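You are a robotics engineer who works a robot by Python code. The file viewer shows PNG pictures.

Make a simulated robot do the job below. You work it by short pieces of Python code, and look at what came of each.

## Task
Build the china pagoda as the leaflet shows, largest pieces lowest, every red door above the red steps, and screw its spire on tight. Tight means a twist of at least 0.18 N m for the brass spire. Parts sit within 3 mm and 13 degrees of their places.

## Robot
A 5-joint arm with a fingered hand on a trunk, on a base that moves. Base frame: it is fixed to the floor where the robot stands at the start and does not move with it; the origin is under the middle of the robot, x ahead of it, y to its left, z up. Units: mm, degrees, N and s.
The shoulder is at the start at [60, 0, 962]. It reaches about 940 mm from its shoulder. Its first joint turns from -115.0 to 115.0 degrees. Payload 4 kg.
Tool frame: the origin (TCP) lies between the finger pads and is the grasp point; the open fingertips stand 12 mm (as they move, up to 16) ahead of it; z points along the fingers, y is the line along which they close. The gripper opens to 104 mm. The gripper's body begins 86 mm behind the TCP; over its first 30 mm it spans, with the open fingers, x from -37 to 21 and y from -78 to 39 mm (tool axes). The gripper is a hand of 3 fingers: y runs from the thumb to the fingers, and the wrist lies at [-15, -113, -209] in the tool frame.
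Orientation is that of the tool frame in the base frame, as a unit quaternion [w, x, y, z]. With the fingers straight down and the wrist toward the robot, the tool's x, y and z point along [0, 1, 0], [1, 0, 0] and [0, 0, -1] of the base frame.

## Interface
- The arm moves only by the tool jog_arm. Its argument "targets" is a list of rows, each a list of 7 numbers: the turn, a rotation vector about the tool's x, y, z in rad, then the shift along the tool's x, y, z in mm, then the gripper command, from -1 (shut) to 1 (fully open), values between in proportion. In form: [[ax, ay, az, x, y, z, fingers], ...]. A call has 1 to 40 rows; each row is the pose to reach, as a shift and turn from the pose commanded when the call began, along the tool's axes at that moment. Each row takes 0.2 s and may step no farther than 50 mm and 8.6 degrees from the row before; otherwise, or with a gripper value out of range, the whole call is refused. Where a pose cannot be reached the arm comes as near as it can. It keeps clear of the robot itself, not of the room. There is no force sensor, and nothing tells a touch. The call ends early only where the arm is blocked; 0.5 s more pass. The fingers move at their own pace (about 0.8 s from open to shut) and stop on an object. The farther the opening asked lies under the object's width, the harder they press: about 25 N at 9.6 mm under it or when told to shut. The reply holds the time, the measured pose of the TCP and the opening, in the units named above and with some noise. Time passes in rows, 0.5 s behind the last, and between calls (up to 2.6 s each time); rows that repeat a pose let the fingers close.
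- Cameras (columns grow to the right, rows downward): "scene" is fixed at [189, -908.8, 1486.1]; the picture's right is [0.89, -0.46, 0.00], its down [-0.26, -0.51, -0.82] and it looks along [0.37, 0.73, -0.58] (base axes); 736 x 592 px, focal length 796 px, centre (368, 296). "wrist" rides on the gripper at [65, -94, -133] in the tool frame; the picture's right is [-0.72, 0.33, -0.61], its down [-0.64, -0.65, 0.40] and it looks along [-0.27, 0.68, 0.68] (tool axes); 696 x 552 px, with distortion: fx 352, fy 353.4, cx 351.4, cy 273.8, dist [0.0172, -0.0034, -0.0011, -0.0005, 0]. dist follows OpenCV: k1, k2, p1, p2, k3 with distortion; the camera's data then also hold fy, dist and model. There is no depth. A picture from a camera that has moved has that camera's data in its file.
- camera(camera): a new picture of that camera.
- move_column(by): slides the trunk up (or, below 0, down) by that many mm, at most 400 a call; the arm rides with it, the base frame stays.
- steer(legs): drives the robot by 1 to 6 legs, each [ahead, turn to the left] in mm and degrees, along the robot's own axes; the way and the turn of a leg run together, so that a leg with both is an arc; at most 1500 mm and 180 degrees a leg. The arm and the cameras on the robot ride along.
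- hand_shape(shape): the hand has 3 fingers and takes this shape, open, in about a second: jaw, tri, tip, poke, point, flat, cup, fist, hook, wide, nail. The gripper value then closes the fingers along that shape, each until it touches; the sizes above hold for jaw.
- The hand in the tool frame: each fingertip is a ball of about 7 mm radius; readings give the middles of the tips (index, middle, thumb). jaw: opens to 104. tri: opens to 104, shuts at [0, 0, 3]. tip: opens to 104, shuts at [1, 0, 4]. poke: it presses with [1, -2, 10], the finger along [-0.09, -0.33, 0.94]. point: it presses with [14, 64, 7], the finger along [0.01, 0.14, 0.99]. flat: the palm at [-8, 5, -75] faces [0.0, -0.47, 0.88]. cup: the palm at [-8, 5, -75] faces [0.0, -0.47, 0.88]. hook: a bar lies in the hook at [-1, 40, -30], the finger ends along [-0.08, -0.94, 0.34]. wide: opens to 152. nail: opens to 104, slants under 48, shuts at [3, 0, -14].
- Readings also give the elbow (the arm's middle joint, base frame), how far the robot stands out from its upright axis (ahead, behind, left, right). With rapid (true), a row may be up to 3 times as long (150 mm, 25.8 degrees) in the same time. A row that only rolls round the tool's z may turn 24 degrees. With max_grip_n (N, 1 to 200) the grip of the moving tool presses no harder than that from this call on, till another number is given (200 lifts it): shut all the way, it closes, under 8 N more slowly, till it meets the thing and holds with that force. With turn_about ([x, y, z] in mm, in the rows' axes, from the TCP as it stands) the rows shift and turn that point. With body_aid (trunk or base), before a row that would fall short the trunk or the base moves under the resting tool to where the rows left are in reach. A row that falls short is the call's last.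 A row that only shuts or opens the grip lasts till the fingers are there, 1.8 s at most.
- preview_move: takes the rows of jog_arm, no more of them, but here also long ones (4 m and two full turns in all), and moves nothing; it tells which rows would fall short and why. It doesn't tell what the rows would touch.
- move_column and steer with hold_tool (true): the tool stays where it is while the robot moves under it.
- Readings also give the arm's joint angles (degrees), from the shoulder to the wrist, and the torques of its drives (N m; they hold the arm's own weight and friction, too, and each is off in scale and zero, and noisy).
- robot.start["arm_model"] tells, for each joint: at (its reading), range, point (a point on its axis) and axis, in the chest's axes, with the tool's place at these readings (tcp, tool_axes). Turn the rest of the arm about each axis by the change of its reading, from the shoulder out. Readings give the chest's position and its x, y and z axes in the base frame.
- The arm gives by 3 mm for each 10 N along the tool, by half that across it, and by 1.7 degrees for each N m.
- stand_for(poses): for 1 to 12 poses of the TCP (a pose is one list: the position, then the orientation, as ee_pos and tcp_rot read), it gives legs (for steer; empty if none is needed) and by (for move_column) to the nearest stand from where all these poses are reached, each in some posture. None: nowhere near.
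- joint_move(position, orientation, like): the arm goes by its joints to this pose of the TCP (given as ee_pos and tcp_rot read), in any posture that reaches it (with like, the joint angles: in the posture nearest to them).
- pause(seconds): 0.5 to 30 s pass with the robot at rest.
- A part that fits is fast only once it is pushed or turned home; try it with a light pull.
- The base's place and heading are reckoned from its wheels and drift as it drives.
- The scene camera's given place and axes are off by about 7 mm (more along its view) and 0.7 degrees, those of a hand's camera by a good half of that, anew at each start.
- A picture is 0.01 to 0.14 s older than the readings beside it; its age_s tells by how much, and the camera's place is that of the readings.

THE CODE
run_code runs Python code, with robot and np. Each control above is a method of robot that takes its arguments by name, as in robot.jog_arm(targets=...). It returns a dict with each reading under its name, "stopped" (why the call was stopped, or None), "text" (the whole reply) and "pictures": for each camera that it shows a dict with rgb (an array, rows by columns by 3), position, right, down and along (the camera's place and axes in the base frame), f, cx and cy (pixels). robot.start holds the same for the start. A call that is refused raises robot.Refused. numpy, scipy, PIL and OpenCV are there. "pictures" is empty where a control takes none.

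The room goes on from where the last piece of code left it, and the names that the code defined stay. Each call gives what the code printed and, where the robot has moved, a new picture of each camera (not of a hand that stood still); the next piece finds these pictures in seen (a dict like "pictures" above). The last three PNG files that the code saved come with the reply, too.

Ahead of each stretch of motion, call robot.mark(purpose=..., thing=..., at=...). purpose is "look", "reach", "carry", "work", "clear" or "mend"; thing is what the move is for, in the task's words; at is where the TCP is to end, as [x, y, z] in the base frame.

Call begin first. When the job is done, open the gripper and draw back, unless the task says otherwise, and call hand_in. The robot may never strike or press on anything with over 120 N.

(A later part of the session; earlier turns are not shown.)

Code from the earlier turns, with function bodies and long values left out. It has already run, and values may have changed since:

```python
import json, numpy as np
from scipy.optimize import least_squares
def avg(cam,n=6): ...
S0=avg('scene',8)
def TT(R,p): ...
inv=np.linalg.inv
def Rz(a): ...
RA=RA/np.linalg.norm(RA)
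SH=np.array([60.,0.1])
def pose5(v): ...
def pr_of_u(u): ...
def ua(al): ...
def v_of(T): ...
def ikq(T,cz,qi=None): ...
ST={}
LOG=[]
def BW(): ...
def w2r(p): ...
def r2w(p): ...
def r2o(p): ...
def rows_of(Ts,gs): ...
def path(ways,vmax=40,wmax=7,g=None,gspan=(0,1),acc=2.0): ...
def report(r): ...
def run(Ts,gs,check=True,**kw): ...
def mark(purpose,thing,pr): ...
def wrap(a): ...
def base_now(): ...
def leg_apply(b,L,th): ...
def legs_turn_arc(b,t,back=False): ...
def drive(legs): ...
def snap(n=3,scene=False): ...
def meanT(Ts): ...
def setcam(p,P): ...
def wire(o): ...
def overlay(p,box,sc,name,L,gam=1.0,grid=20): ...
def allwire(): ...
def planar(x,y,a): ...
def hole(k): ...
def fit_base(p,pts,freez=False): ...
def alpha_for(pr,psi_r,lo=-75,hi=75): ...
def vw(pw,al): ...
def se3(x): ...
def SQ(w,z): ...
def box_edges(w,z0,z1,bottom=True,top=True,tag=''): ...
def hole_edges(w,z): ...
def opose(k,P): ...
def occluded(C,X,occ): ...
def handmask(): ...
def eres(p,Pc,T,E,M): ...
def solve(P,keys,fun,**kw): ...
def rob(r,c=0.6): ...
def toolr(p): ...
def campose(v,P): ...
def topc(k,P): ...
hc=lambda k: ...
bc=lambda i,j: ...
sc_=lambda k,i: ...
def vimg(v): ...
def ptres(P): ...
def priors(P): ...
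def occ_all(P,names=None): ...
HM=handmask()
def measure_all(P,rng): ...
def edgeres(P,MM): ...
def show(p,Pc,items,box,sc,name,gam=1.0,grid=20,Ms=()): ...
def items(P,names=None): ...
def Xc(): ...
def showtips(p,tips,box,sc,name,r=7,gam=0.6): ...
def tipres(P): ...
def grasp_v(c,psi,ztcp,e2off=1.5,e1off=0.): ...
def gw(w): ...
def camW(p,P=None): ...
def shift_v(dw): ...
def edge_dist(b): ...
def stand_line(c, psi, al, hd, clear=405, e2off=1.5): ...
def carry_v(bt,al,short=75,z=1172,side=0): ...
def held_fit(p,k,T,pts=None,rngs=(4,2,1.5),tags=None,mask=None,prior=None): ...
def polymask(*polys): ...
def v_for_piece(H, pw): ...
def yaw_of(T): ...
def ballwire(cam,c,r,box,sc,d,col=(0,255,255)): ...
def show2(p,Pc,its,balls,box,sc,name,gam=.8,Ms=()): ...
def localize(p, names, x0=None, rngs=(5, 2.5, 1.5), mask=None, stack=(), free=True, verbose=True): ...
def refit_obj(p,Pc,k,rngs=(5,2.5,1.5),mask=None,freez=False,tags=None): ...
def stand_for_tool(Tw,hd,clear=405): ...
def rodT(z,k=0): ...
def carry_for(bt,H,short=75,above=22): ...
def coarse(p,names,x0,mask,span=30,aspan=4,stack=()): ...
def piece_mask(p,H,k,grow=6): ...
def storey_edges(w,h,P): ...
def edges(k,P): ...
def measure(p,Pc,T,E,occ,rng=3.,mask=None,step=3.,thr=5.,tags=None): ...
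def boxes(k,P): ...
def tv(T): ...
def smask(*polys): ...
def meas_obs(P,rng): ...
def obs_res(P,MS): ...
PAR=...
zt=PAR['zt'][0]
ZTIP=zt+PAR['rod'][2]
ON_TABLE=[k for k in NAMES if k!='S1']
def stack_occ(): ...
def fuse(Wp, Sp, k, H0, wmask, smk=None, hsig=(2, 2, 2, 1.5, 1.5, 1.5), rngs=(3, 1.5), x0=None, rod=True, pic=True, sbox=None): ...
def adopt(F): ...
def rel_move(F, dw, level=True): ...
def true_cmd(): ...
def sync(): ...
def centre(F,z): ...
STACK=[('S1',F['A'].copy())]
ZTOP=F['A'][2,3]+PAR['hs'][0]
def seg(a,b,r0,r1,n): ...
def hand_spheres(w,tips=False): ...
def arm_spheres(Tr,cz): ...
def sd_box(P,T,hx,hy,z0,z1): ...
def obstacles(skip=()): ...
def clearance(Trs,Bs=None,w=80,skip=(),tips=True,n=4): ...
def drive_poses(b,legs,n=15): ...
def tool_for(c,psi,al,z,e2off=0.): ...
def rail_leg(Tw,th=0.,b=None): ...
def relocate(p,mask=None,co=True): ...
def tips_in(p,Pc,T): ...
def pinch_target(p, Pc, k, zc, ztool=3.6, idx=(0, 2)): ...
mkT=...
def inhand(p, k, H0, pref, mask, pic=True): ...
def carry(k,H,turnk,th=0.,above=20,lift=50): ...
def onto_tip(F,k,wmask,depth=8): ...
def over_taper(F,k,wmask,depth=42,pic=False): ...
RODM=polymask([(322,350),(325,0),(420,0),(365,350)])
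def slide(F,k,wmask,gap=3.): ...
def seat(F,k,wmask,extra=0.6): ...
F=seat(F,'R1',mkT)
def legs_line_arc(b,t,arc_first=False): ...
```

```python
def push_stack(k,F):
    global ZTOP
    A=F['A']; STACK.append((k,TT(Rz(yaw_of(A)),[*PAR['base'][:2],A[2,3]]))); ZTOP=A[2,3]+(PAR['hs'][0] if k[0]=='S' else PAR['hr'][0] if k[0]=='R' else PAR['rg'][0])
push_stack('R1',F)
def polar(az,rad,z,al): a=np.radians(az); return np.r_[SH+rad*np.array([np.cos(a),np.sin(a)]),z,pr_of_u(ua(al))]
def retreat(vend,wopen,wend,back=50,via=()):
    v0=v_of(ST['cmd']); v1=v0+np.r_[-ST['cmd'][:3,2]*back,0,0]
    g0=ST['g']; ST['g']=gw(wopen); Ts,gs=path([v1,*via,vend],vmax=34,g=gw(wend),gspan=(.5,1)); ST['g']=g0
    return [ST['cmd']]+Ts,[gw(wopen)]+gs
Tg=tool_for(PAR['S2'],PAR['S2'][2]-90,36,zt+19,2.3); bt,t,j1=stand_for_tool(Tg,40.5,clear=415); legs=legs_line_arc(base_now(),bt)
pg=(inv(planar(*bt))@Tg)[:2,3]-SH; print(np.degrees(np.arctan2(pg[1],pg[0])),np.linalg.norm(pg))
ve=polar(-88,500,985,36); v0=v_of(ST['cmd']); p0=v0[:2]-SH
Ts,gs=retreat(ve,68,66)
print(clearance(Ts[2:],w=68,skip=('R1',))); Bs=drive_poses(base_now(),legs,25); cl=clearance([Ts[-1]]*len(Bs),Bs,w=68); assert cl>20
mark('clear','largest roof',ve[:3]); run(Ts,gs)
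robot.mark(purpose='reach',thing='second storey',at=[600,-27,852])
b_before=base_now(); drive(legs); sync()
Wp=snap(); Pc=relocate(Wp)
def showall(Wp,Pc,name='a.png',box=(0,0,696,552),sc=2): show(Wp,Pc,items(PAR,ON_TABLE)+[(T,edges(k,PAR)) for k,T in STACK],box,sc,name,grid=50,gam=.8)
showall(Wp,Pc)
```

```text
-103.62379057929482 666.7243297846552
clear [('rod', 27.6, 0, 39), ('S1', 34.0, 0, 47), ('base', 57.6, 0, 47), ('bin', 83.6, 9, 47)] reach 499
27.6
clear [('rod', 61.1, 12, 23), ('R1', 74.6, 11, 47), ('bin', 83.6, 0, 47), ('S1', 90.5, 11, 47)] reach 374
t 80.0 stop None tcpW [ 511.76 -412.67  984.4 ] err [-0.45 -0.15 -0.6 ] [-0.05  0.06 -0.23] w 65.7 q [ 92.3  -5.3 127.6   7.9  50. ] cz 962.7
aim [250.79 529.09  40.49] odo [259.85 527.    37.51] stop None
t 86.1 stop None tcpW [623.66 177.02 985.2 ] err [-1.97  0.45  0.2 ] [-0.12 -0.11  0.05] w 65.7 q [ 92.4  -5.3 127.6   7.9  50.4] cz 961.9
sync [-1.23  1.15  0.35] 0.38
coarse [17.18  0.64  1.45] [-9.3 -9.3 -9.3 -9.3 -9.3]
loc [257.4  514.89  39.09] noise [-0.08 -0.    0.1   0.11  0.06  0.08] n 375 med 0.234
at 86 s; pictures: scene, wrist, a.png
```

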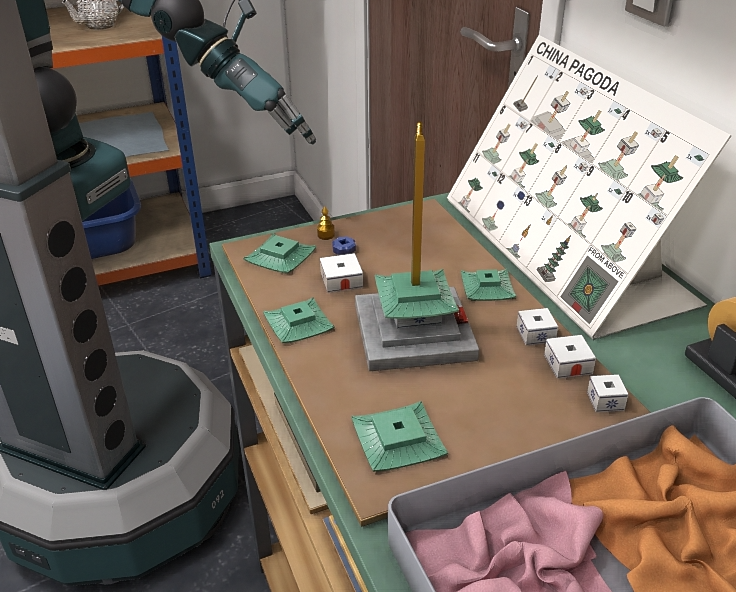

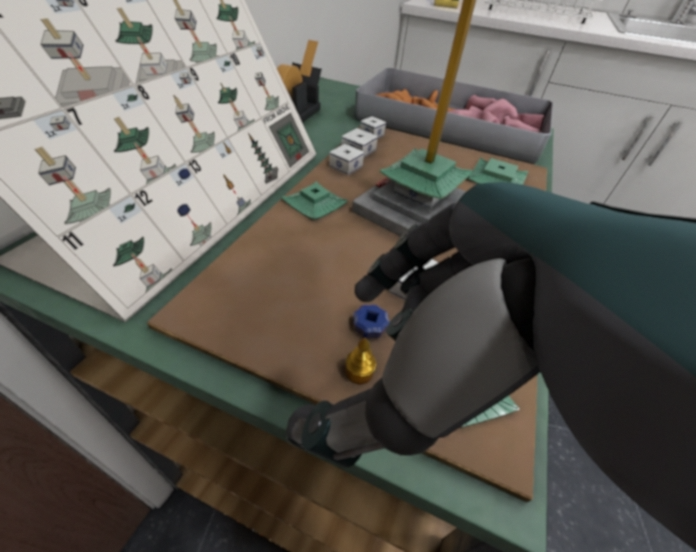

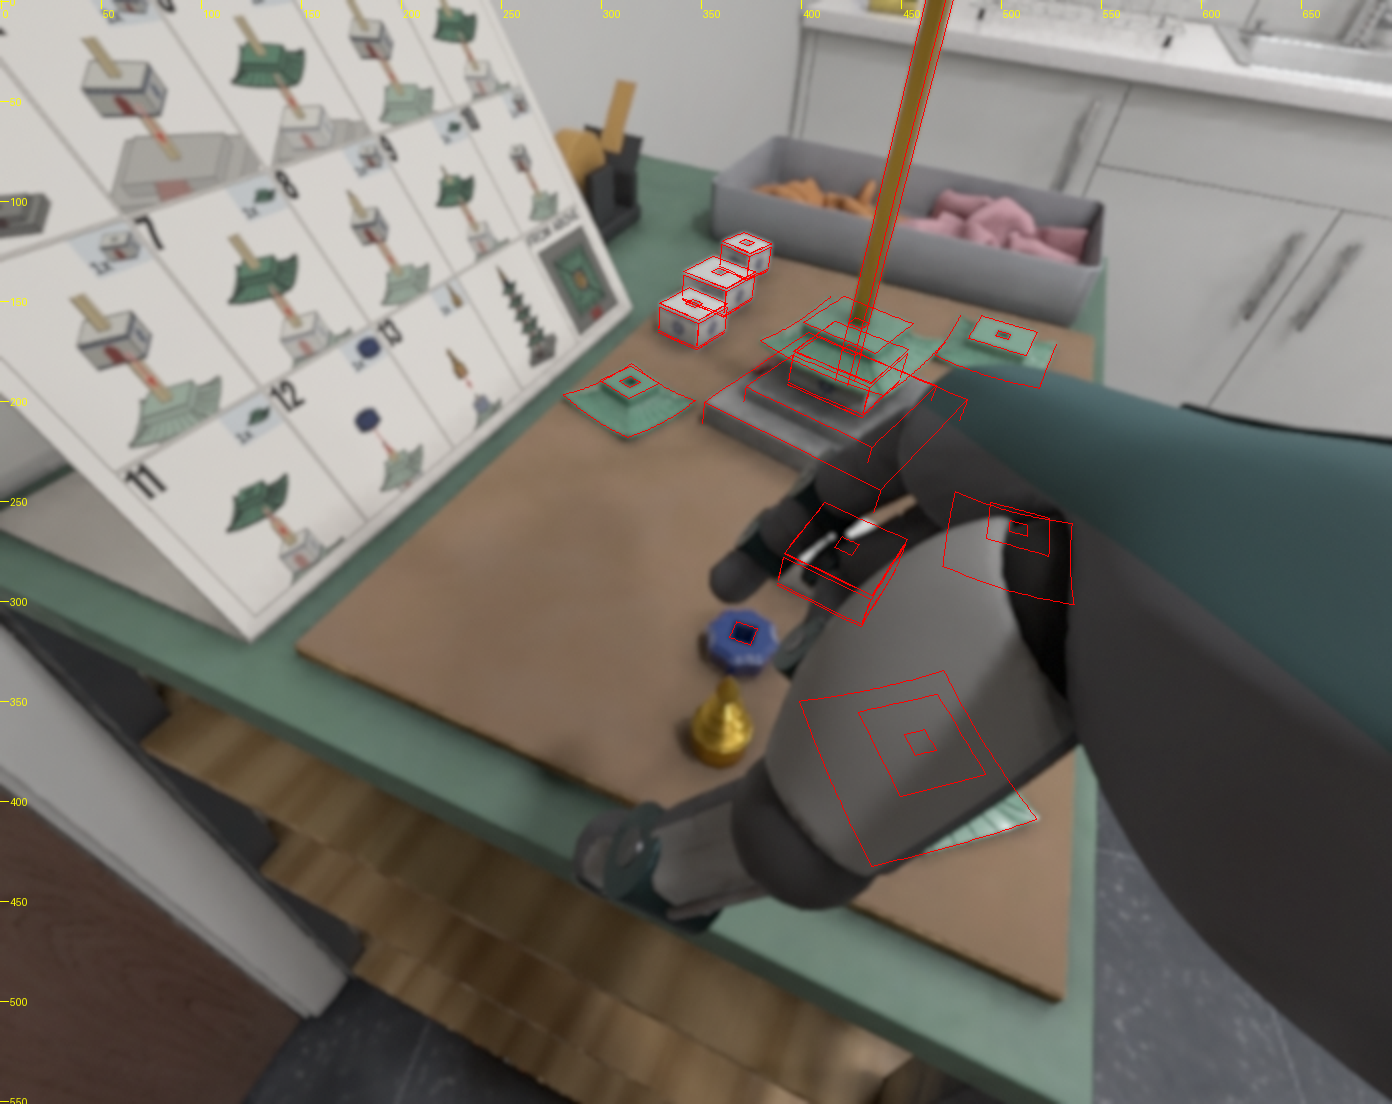

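```python
def approach(k,psi,zc,wopen,name,frac=0.75,zmid=None,via=None,minclear=3):
    v,al=grasp_v(PAR[k],psi,zt+zc+3.2,e2off=2.2); print('alpha',al,ikq(pose5(v),ST['cz'])[0])
    v0=v_of(ST['cmd']); mid=v0+(v-v0)*frac; mid[2]=zmid or zt+95
    Ts,gs=path((via if via is not None else [mid])+[v+[0,0,36,0,0],v+[0,0,9,0,0]],vmax=36,g=gw(wopen),gspan=(0,.5),acc=2)
    Ts+=[pose5(v+[0,0,3,0,0]),pose5(v)]; gs+=[gs[-1]]*2
    O=clearance(Ts,w=wopen,skip=(k,),n=5)
    mark('reach',name,v[:3]); r=run(Ts,gs)
    return look_at(k)
def look_at(k,pic=True):
    Wp=snap(); Pc=relocate(Wp,co=False); xs,M=refit_obj(Wp,Pc,k,freez=True); A=TT(Rz(xs[2]),[xs[0],xs[1],zt+xs[3]])
    print('tips on part',tips_in(Wp,Pc,A)[[0,2]].ravel())
    if pic: show(Wp,Pc,items(PAR,ON_TABLE),(190,230,480,510),3.5,'a.png',Ms=[M],gam=.7)
    return Wp,Pc,A
Wp,Pc,A=approach('S2',PAR['S2'][2]-90,16,64,'second storey')
```

```text
alpha 35.91284590604839 [105.44  29.67 105.67  -5.03  50.27]
clear [('table', 2.5, 11, 47), ('ring', 18.6, 11, 39), ('base', 19.0, 11, 42), ('R4', 23.1, 11, 45), ('R3', 36.3, 11, 17)] reach 484
t 88.8 stop None tcpW [597.98 -25.14 851.8 ] err [ 1.54  1.12 -0.09] [ 0.12 -0.21 -0.19] w 64.6 q [105.4  29.5 105.9  -5.   50.1] cz 961.9
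loc [258.22 514.67  38.97] noise [ 0.03  0.   -0.04 -0.01  0.03 -0.01] n 830 med 0.266
S2 [599.96 -27.49 -14.58  -0.19] n 216 med 0.136
tips on part [  0.   -38.71  16.47  -0.13  40.7   17.53]
at 89 s; pictures: scene, wrist, a.png
```

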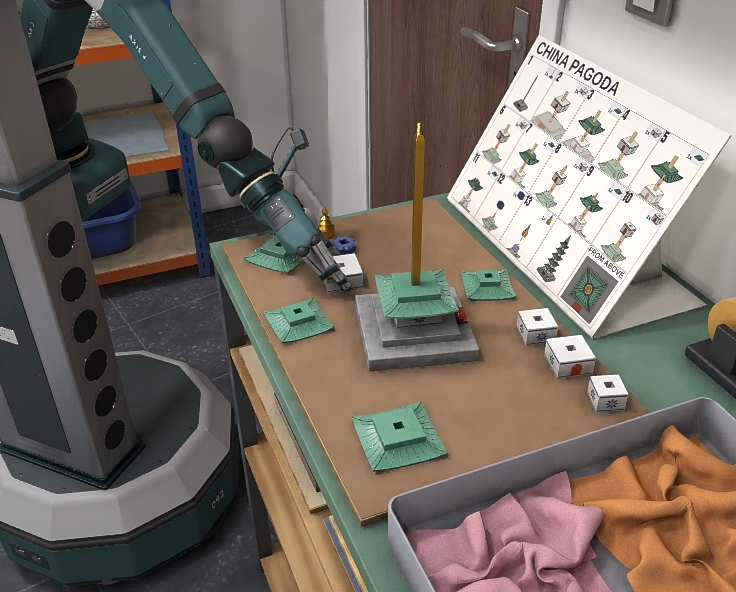

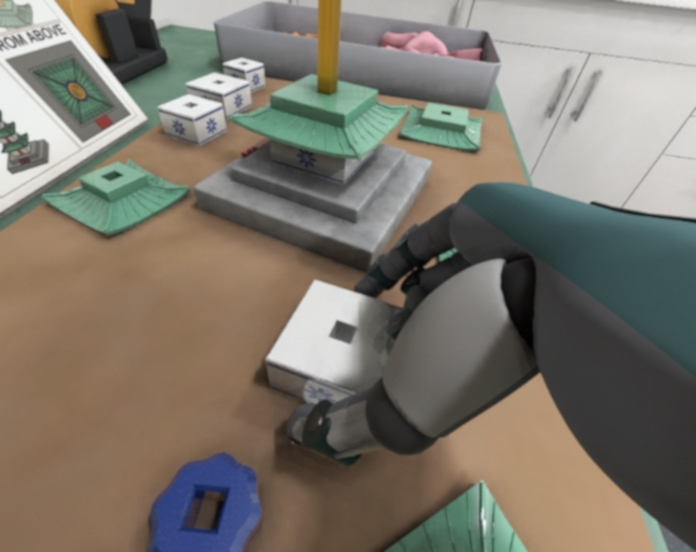

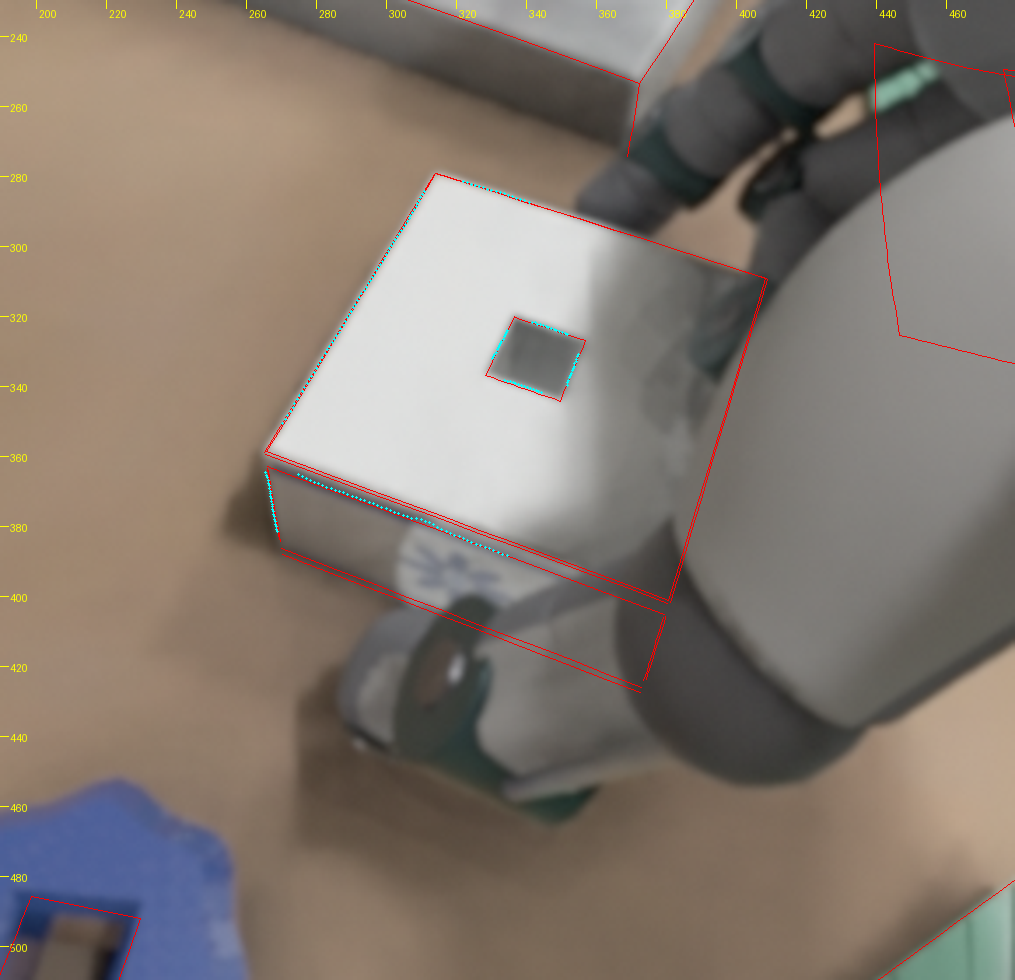

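```python
def grip_lift(k,Wp,Pc,A,zc,force,name,zplace,wmask,tol=1.2):
    Tw=Pc@inv(Xc()); c=(Tw@np.array([0,-0.8,3.7,1]))[:3]; d=np.r_[A[:2,3],A[2,3]+zc]-c; print('corr',d)
    if np.abs(d).max()>tol: T=pose5(shift_v(d)); pre=[T]*2
    else: T=ST['cmd']; pre=[]
    r=run(pre+[T]*3,[ST['g']]*len(pre)+[-1]*3,max_grip_n=force)
    W1_,Pc,A=look_at(k,pic=False); H0=inv(Pc@inv(Xc()))@A; w1=r['width']
    robot.mark(purpose='carry',thing=name,at=[630,-183,float(round(zplace))])
    Ts,gs=path([shift_v([0,0,15])],vmax=6); r=run(Ts,gs)
    W2_=snap(); H=inhand(W2_,k,H0,W1_,wmask); ON_TABLE.remove(k)
    return H,W2_
HELD,Wref=grip_lift('S2',Wp,Pc,A,16.5,14,'second storey',ZTOP+20,mkT)
```

```text
corr [-0.23 -1.79 -0.2 ]
t 91.2 stop None tcpW [596.57 -29.62 851.8 ] err [-0.65  0.28  0.11] [ 0.12 -0.32 -0.15] w 45.9 q [105.6  29.9 105.2  -4.8  50. ] cz 961.9
loc [258.7  515.49  38.97] noise [-0.21 -0.    0.3  -0.02 -0.03 -0.01] n 808 med 0.261
S2 [599.86 -27.94 -14.15  -0.32] n 208 med 0.105
tips on part [  0.94 -29.61  17.05   0.46  31.09  16.67]
t 92.8 stop None tcpW [600.06 -29.69 866.5 ] err [ 1.04 -2.29 -0.19] [ 0.16 -0.32 -0.26] w 45.9 q [105.5  28.5 104.6  -2.8  50. ] cz 961.9
in hand: shift [-0.21  0.03 -0.02] turn [-0.23  0.42 -0.09]
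at 93 s; pictures: scene, wrist, a.png
```

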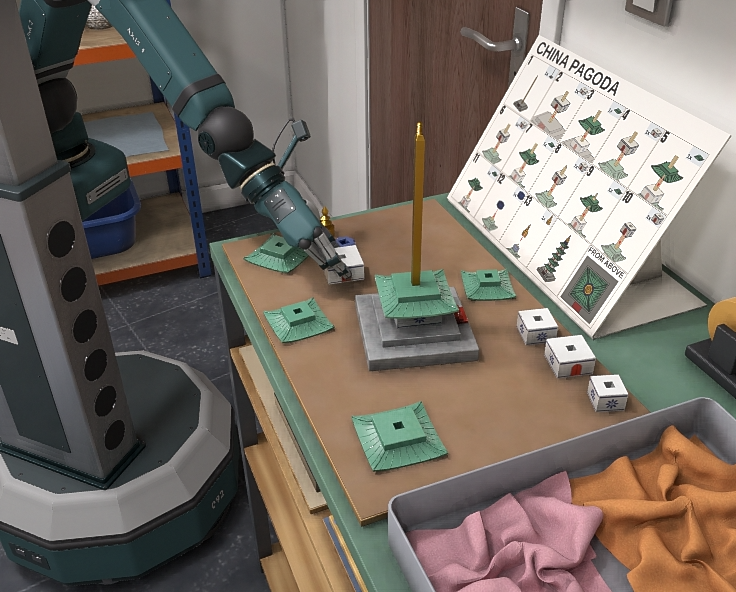

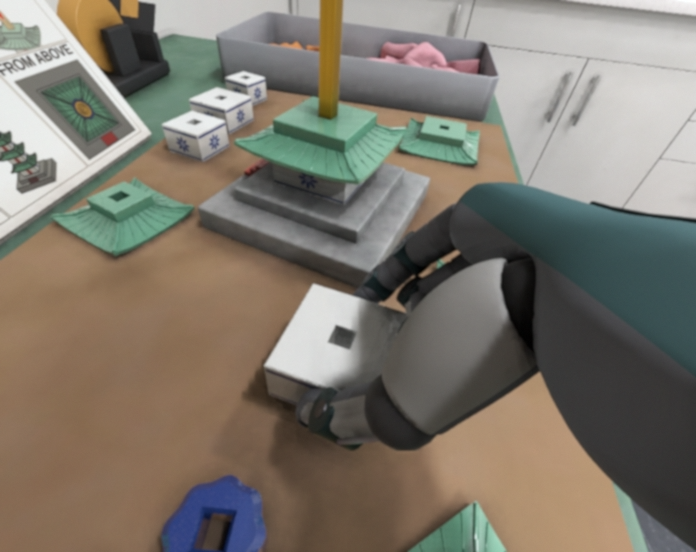

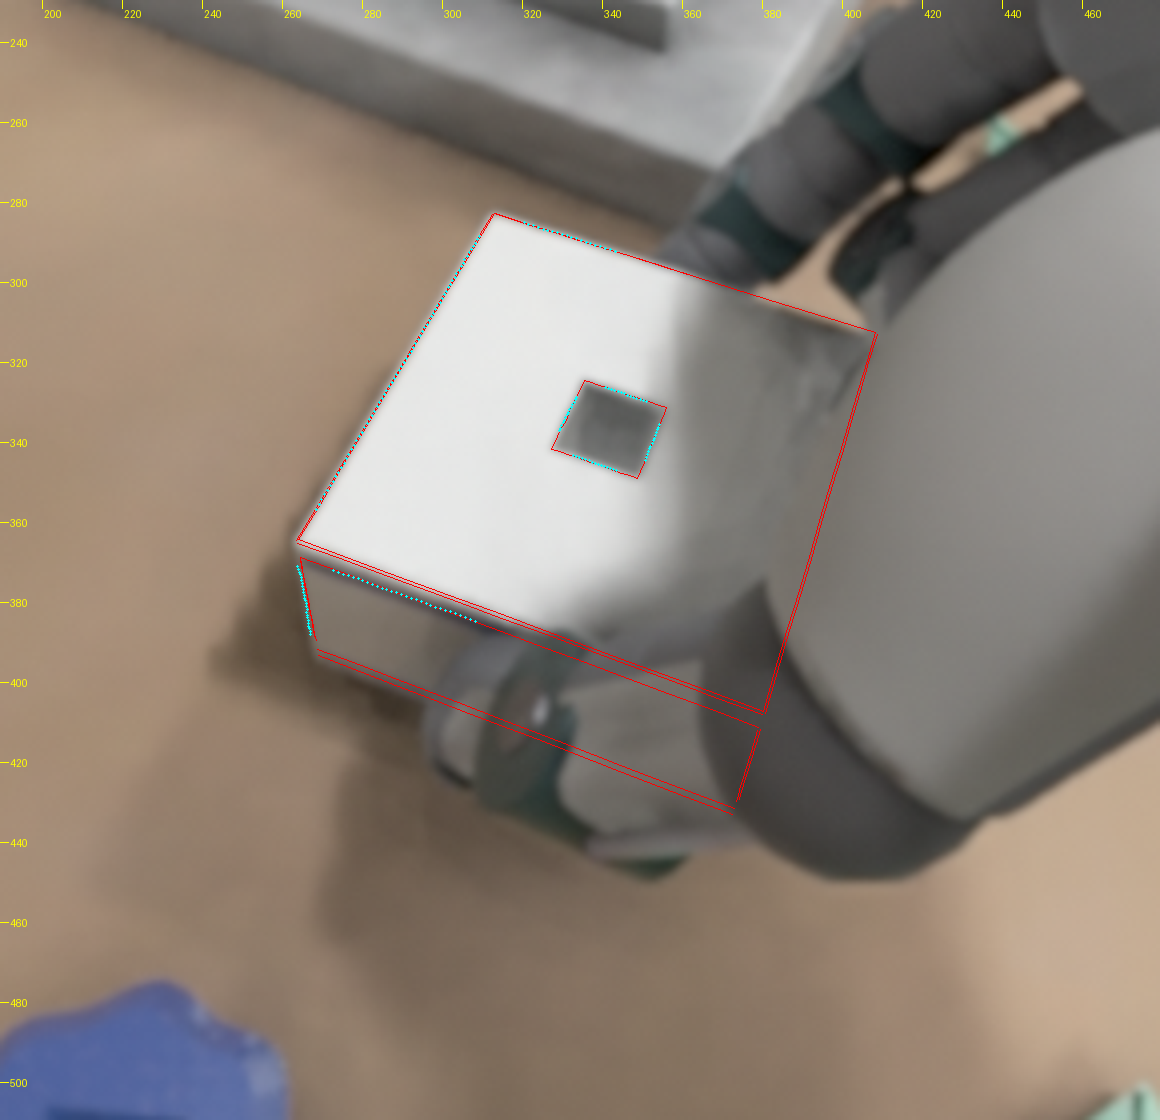

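```python
def carry2(k,H,turnk,legs,c,above=20,lift=50):
    vc=carry_for(c,H,short=0,above=above); v0=v_of(ST['cmd'])
    mid=v0+(vc-v0)*0.4; mid[2]=v0[2]+0.72*(vc[2]-v0[2])
    Ts,gs=path([v0+[0,0,lift,0,0],mid,vc],vmax=38)
    cl=clearance(Ts[2:],w=ST['r']['width']+5); Bs=drive_poses(base_now(),legs,40); cl=min(cl,clearance([Ts[-1]]*len(Bs),Bs,w=ST['r']['width']+5))
    pc=np.array([(BW()@T@H)[:3,3] for T in Ts]); dd=np.linalg.norm(pc[:,:2]-PAR['base'][:2],axis=1)[pc[:,2]<ZTIP+8].min(); print('part to rod',dd,'edge',min(edge_dist(B[:2,3]) for B in Bs))
    assert cl>10 and dd>85
    return Ts,gs
def arrive(k,H,Wref,wmask,span=24,aspan=3):
    sync(); Wp=snap(); Sp=avg('scene',3)
    H=inhand(Wp,k,H,Wref,wmask,pic=False)
    x0=coarse(Wp,ON_TABLE,base_now(),HM|piece_mask(Wp,H,k),span=span,aspan=aspan,stack=stack_occ())
    return fuse(Wp,Sp,k,H,wmask,x0=x0,hsig=(1,1,1,.7,.7,.7))
bt,t,j1=stand_for_tool(rodT(1100,1)@inv(HELD),87.5,clear=408); legs=legs_line_arc(base_now(),bt,arc_first=True); print(bt,legs)
Ts,gs=carry2('S2',HELD,1,legs,bt,above=24)
w0=ST['r']['width']; r=run(Ts,gs); assert abs(r['width']-w0)<2.5
drive(legs)
F=arrive('S2',HELD,Wref,mkT,span=32,aspan=3)
```

```text
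[  -0.43 -493.93   87.5 ] [[np.float64(-538.8496462334), np.float64(48.52354384877174)], [np.float64(-543.0565582267218), 0]]
clear [('R1', 71.5, 0, 47), ('base', 80.3, 0, 47), ('ring', 87.6, 0, 39), ('table', 91.7, 0, 47)] reach 625
clear [('rod', 33.1, 77, 47), ('leaflet', 201.4, 0, 47), ('R1', 243.8, 77, 47), ('S1', 264.2, 77, 47)] reach 625
part to rod 158.7979480125 edge 390.50803387638024
t 96.7 stop None tcpW [ 908.26  246.3  1172.7 ] err [-0.3  -0.05  1.06] [ 0.15 -0.09  0.04] w 45.1 q [69.1 20.5 64.7 45.3 50.5] cz 961.9
aim [  -0.33 -493.84   87.5 ] odo [  40.26 -517.5    91.21] stop None
t 102.8 stop None tcpW [ 650.28 -168.62 1172.8 ] err [0.11 0.56 1.16] [ 0.1  -0.26  0.  ] w 44.7 q [69.1 20.4 64.9 45.2 50.6] cz 962.4
sync [0.57 0.65 1.15] 0.41
in hand: shift [-0.1   0.29  0.8 ] turn [0.09 0.75 0.01]
coarse [-6.41 -8.51 -1.74] [-3.1 -3.1 -3.1 -3.1 -3.1]
base [  24.39 -506.16   89.39] n 188 138 114 dH [ 0.32 -0.05 -0.29  0.11 -0.62  0.14] | off [13.25  9.25] z 1153.66 tilt [0.26 0.1 ] yaw 2.1
at 103 s; pictures: scene, wrist, a.png, b.png
```

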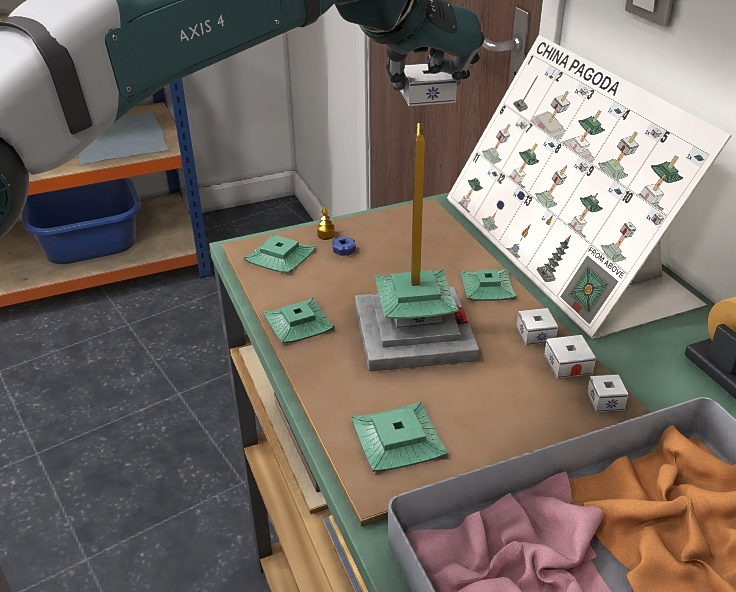

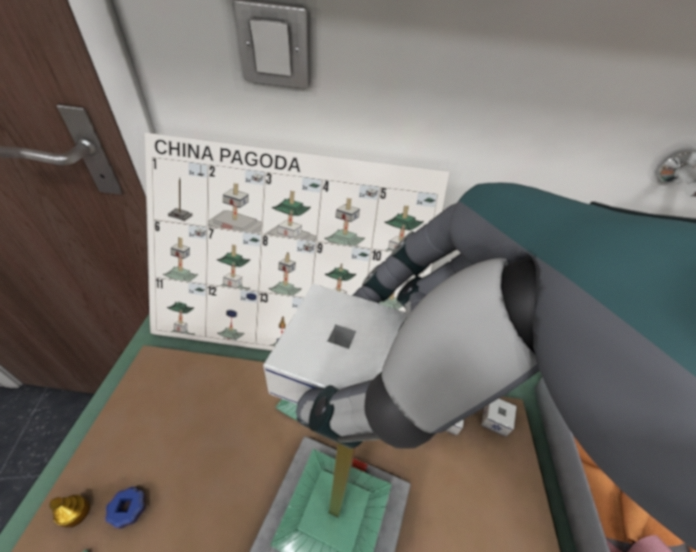

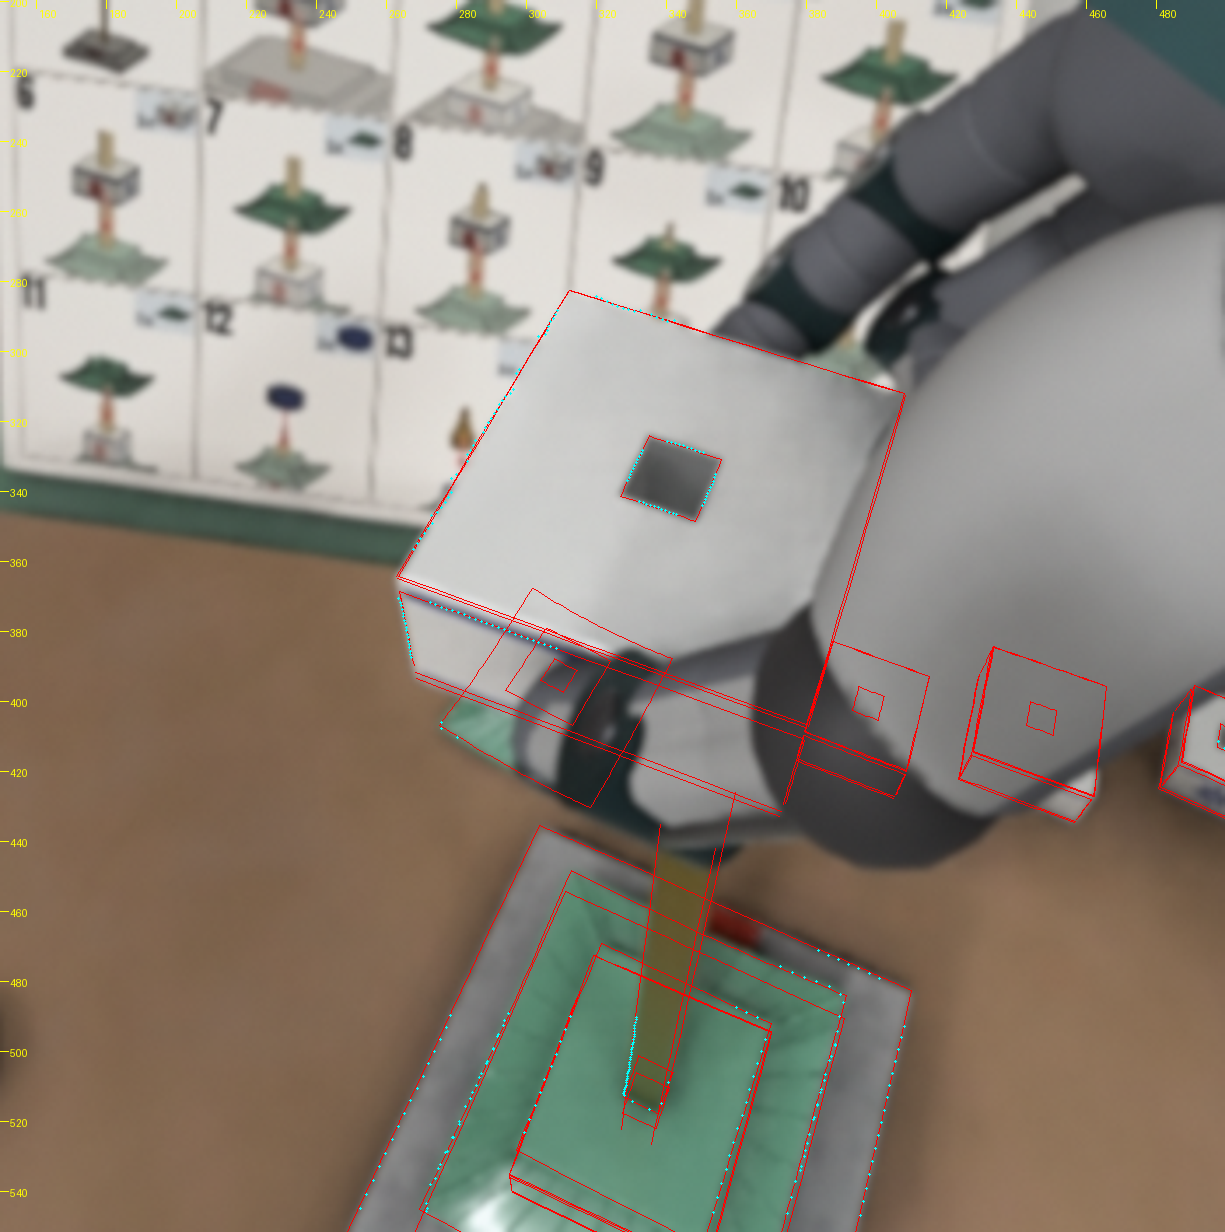

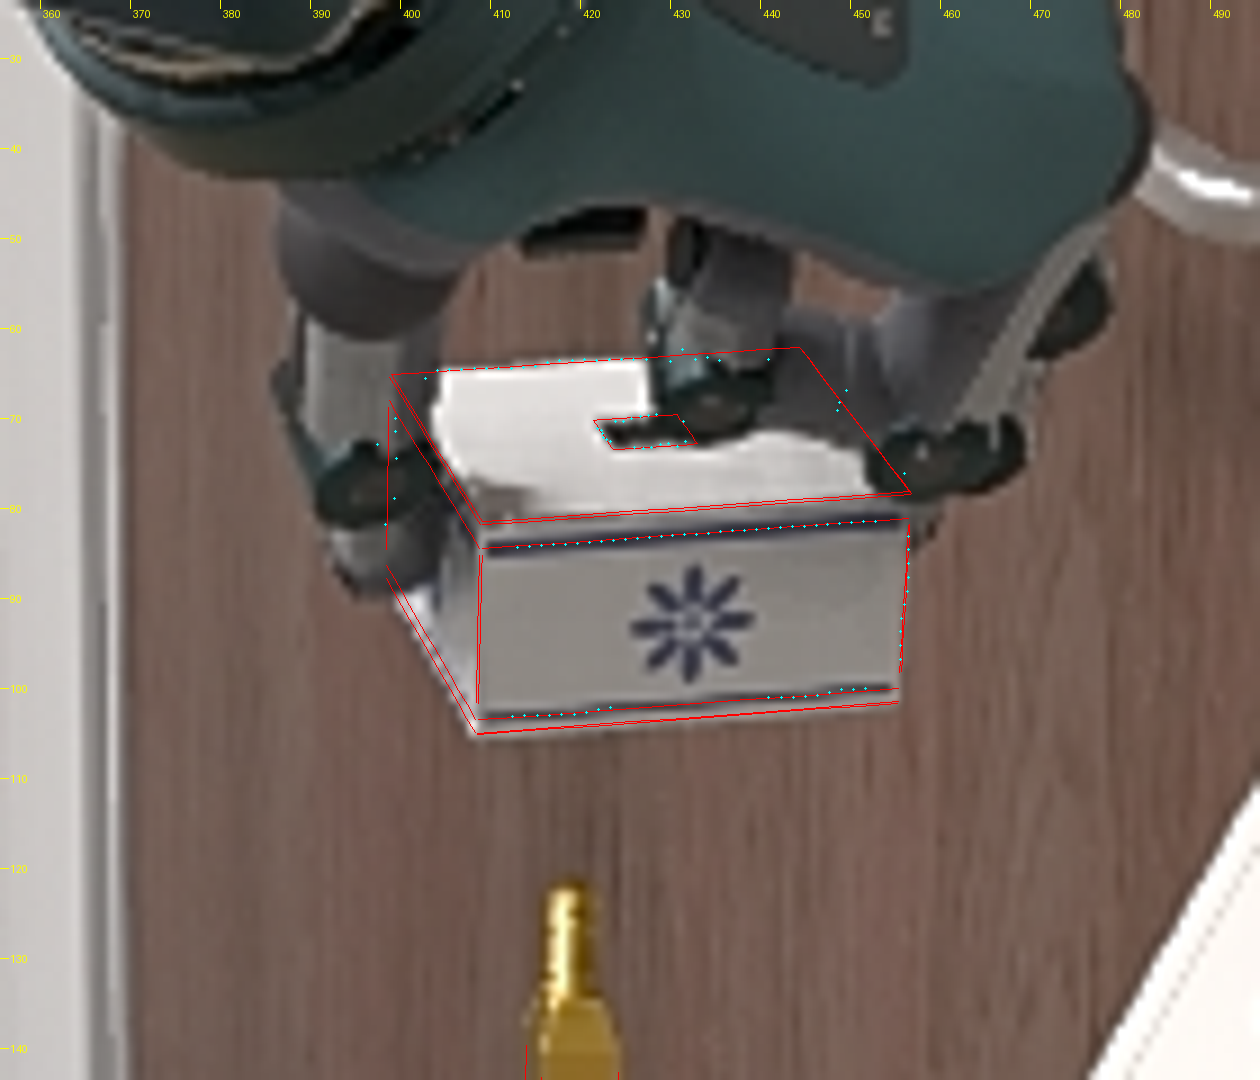

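```python
def onto_tip(F,k,wmask,depth=8,pic=True):
    adopt(F); v1=centre(F,ZTIP+7); v2=centre(F,ZTIP-depth)
    Ts,gs=path([v1],vmax=10); Ts+=[pose5(v1+(v2-v1)*f) for f in(.25,.65,1)]; gs+=[-1]*3; run(Ts,gs)
    Wp=snap(); Sp=avg('scene',3); return fuse(Wp,Sp,k,F['H'],wmask,hsig=(1,1,1,.7,.7,.7),pic=pic)
def thread(F,k,wmask):
    F=onto_tip(F,k,wmask,pic=False)
    assert np.abs(F['A'][:2,3]-PAR['base'][:2]).max()<2 and abs(F['A'][2,3]-(ZTIP-8))<2.5 and np.abs(F['x'][9:]).max()<1.5, 'tip'
    F=over_taper(F,k,wmask); globals()['F']=F; assert F['ok'],'taper'
    return slide(F,k,wmask,gap=2.5)
F=thread(F,'S2',mkT); print('seat',ZTOP)
```

```text
t 105.6 stop None tcpW [ 632.46 -185.38 1139.2 ] err [-0.52 -0.9   0.12] [-0.06 -0.14 -0.08] w 44.8 q [69.6 16.4 76.  37.9 50.3] cz 962.4
base [  24.12 -506.78   89.45] n 125 140 142 dH [ 0.8   0.21  0.24  0.74 -0.63 -0.7 ] | off [0.52 0.27] z 1119.64 tilt [ 0.54 -0.59] yaw 1.12
t 107.4 stop None tcpW [ 628.91 -186.68 1107.8 ] err [-1.05  1.78  2.38] [-0.02  0.12  0.2 ] w 45.1 q [69.5 15.7 82.2 32.  49.7] cz 962.5
[0.16, -14.42, 1.45, -6.87, -0.15, -0.09, -0.13] [0.31, -16.08, 1.57, -9.33, -0.14, -0.88, 0.03]
base [  24.68 -504.99   89.39] n 137 119 112 dH [ 0.34 -0.66  0.3   0.23 -1.27  0.23] | off [-0.7   0.31] z 1088.87 tilt [-0.25 -1.59] yaw 1.74
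Traceback (most recent call last):
  File "code54", line 11, in <module>
    F=thread(F,'S2',mkT); print('seat',ZTOP)
  File "code54", line 9, in thread
    F=over_taper(F,k,wmask); globals()['F']=F; assert F['ok'],'taper'
                                                      ~^^^^^^
AssertionError: taper
at 107 s; pictures: scene, wrist
```

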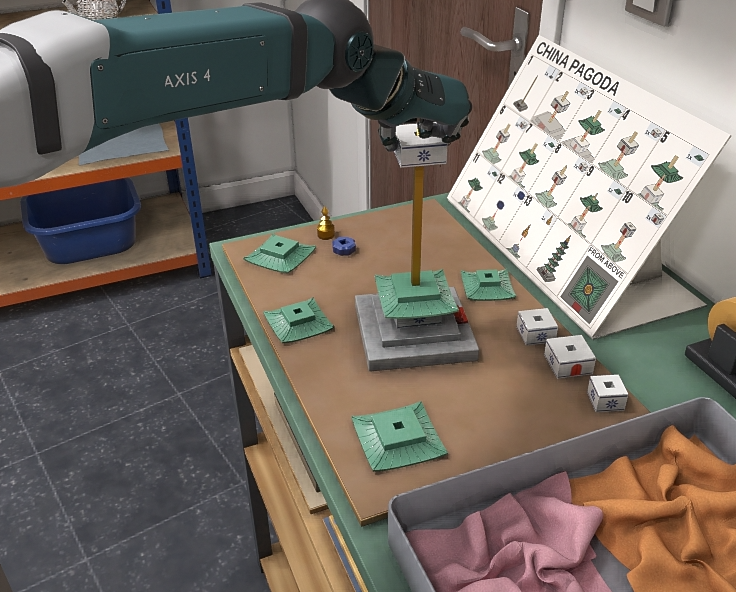

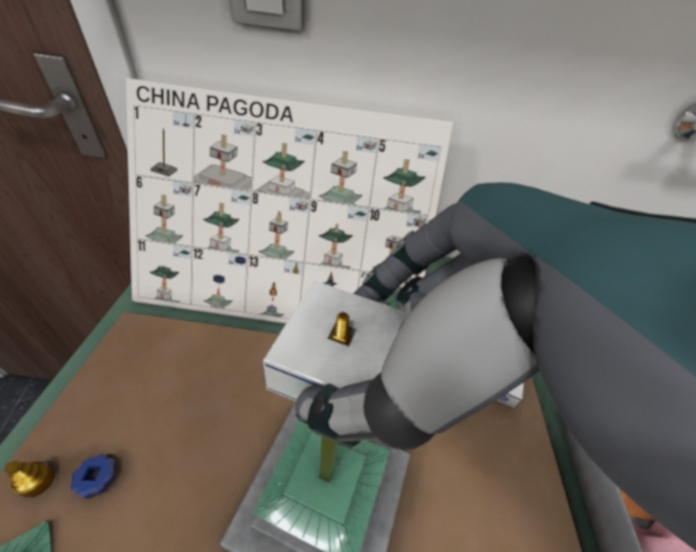

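```python
Wp=snap(4); Sp=avg('scene',6)
def rod_shift(Sp,rows=(175,200,230,260)):
    out=[]
    for y in rows:
        a=S0['rgb'][y-5:y+6,400:435].mean(0); b=Sp['rgb'][y-5:y+6,400:435].mean(0)
        def edge(a):
            yl=(a[:,0]-a[:,2]); xs=np.arange(400,435); m=yl>0.5*(yl.max()+np.median(np.r_[yl[:6],yl[-6:]])); i=np.where(m)[0][-1]; th=0.5*(yl[i-2]+yl[i+3]); 
            while yl[i+1]>th: i+=1
            while yl[i]<th: i-=1
            return xs[i]+(yl[i]-th)/(yl[i]-yl[i+1])
        out.append(round(edge(b)-edge(a),2))
    return out
print('rod shift px',rod_shift(Sp,(178,188,235,255)))
G=fuse(Wp,Sp,'S2',HELD,mkT|polymask([(328,345),(330,305),(357,305),(357,345)]),hsig=(3,3,3,3,3,3),smk=smask([(370,100),(470,100),(470,140),(445,146),(400,148),(398,155),(370,155)]))
Ha,_=held_fit(Wref,'S2',HELD,rngs=(1.5,),mask=mkT); 
H=inhand(Wp,'S2',HELD,Wref,mkT|polymask([(328,338),(330,305),(357,305),(357,338)]),pic=False)
print('tool up vs grasp',np.degrees((G['Tw']@HELD)[:2,2]), 'cmd',np.degrees((BW()@ST['cmd']@HELD)[:2,2]))
show(Wp,Xc(),[(HELD,edges('S2',PAR))],(240,260,430,450),6.5,'c.png',gam=.8)
```

```text
rod shift px [np.float64(-0.44), np.float64(-0.19), np.float64(-0.43), np.float64(-0.54)]
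base [  25.17 -504.72   89.37] n 137 67 27 dH [ 1.13 -0.14  1.    0.17 -1.9  -1.22] | off [-0.28  0.19] z 1089.01 tilt [-1.09 -1.41] yaw 0.86
in hand: shift [ 1.77 -1.39 -0.07] turn [ 0.17 -1.5  -0.44]
tool up vs grasp [-0.65  0.45] cmd [-0.71  0.6 ]
at 107 s; pictures: a.png, b.png, c.png
```

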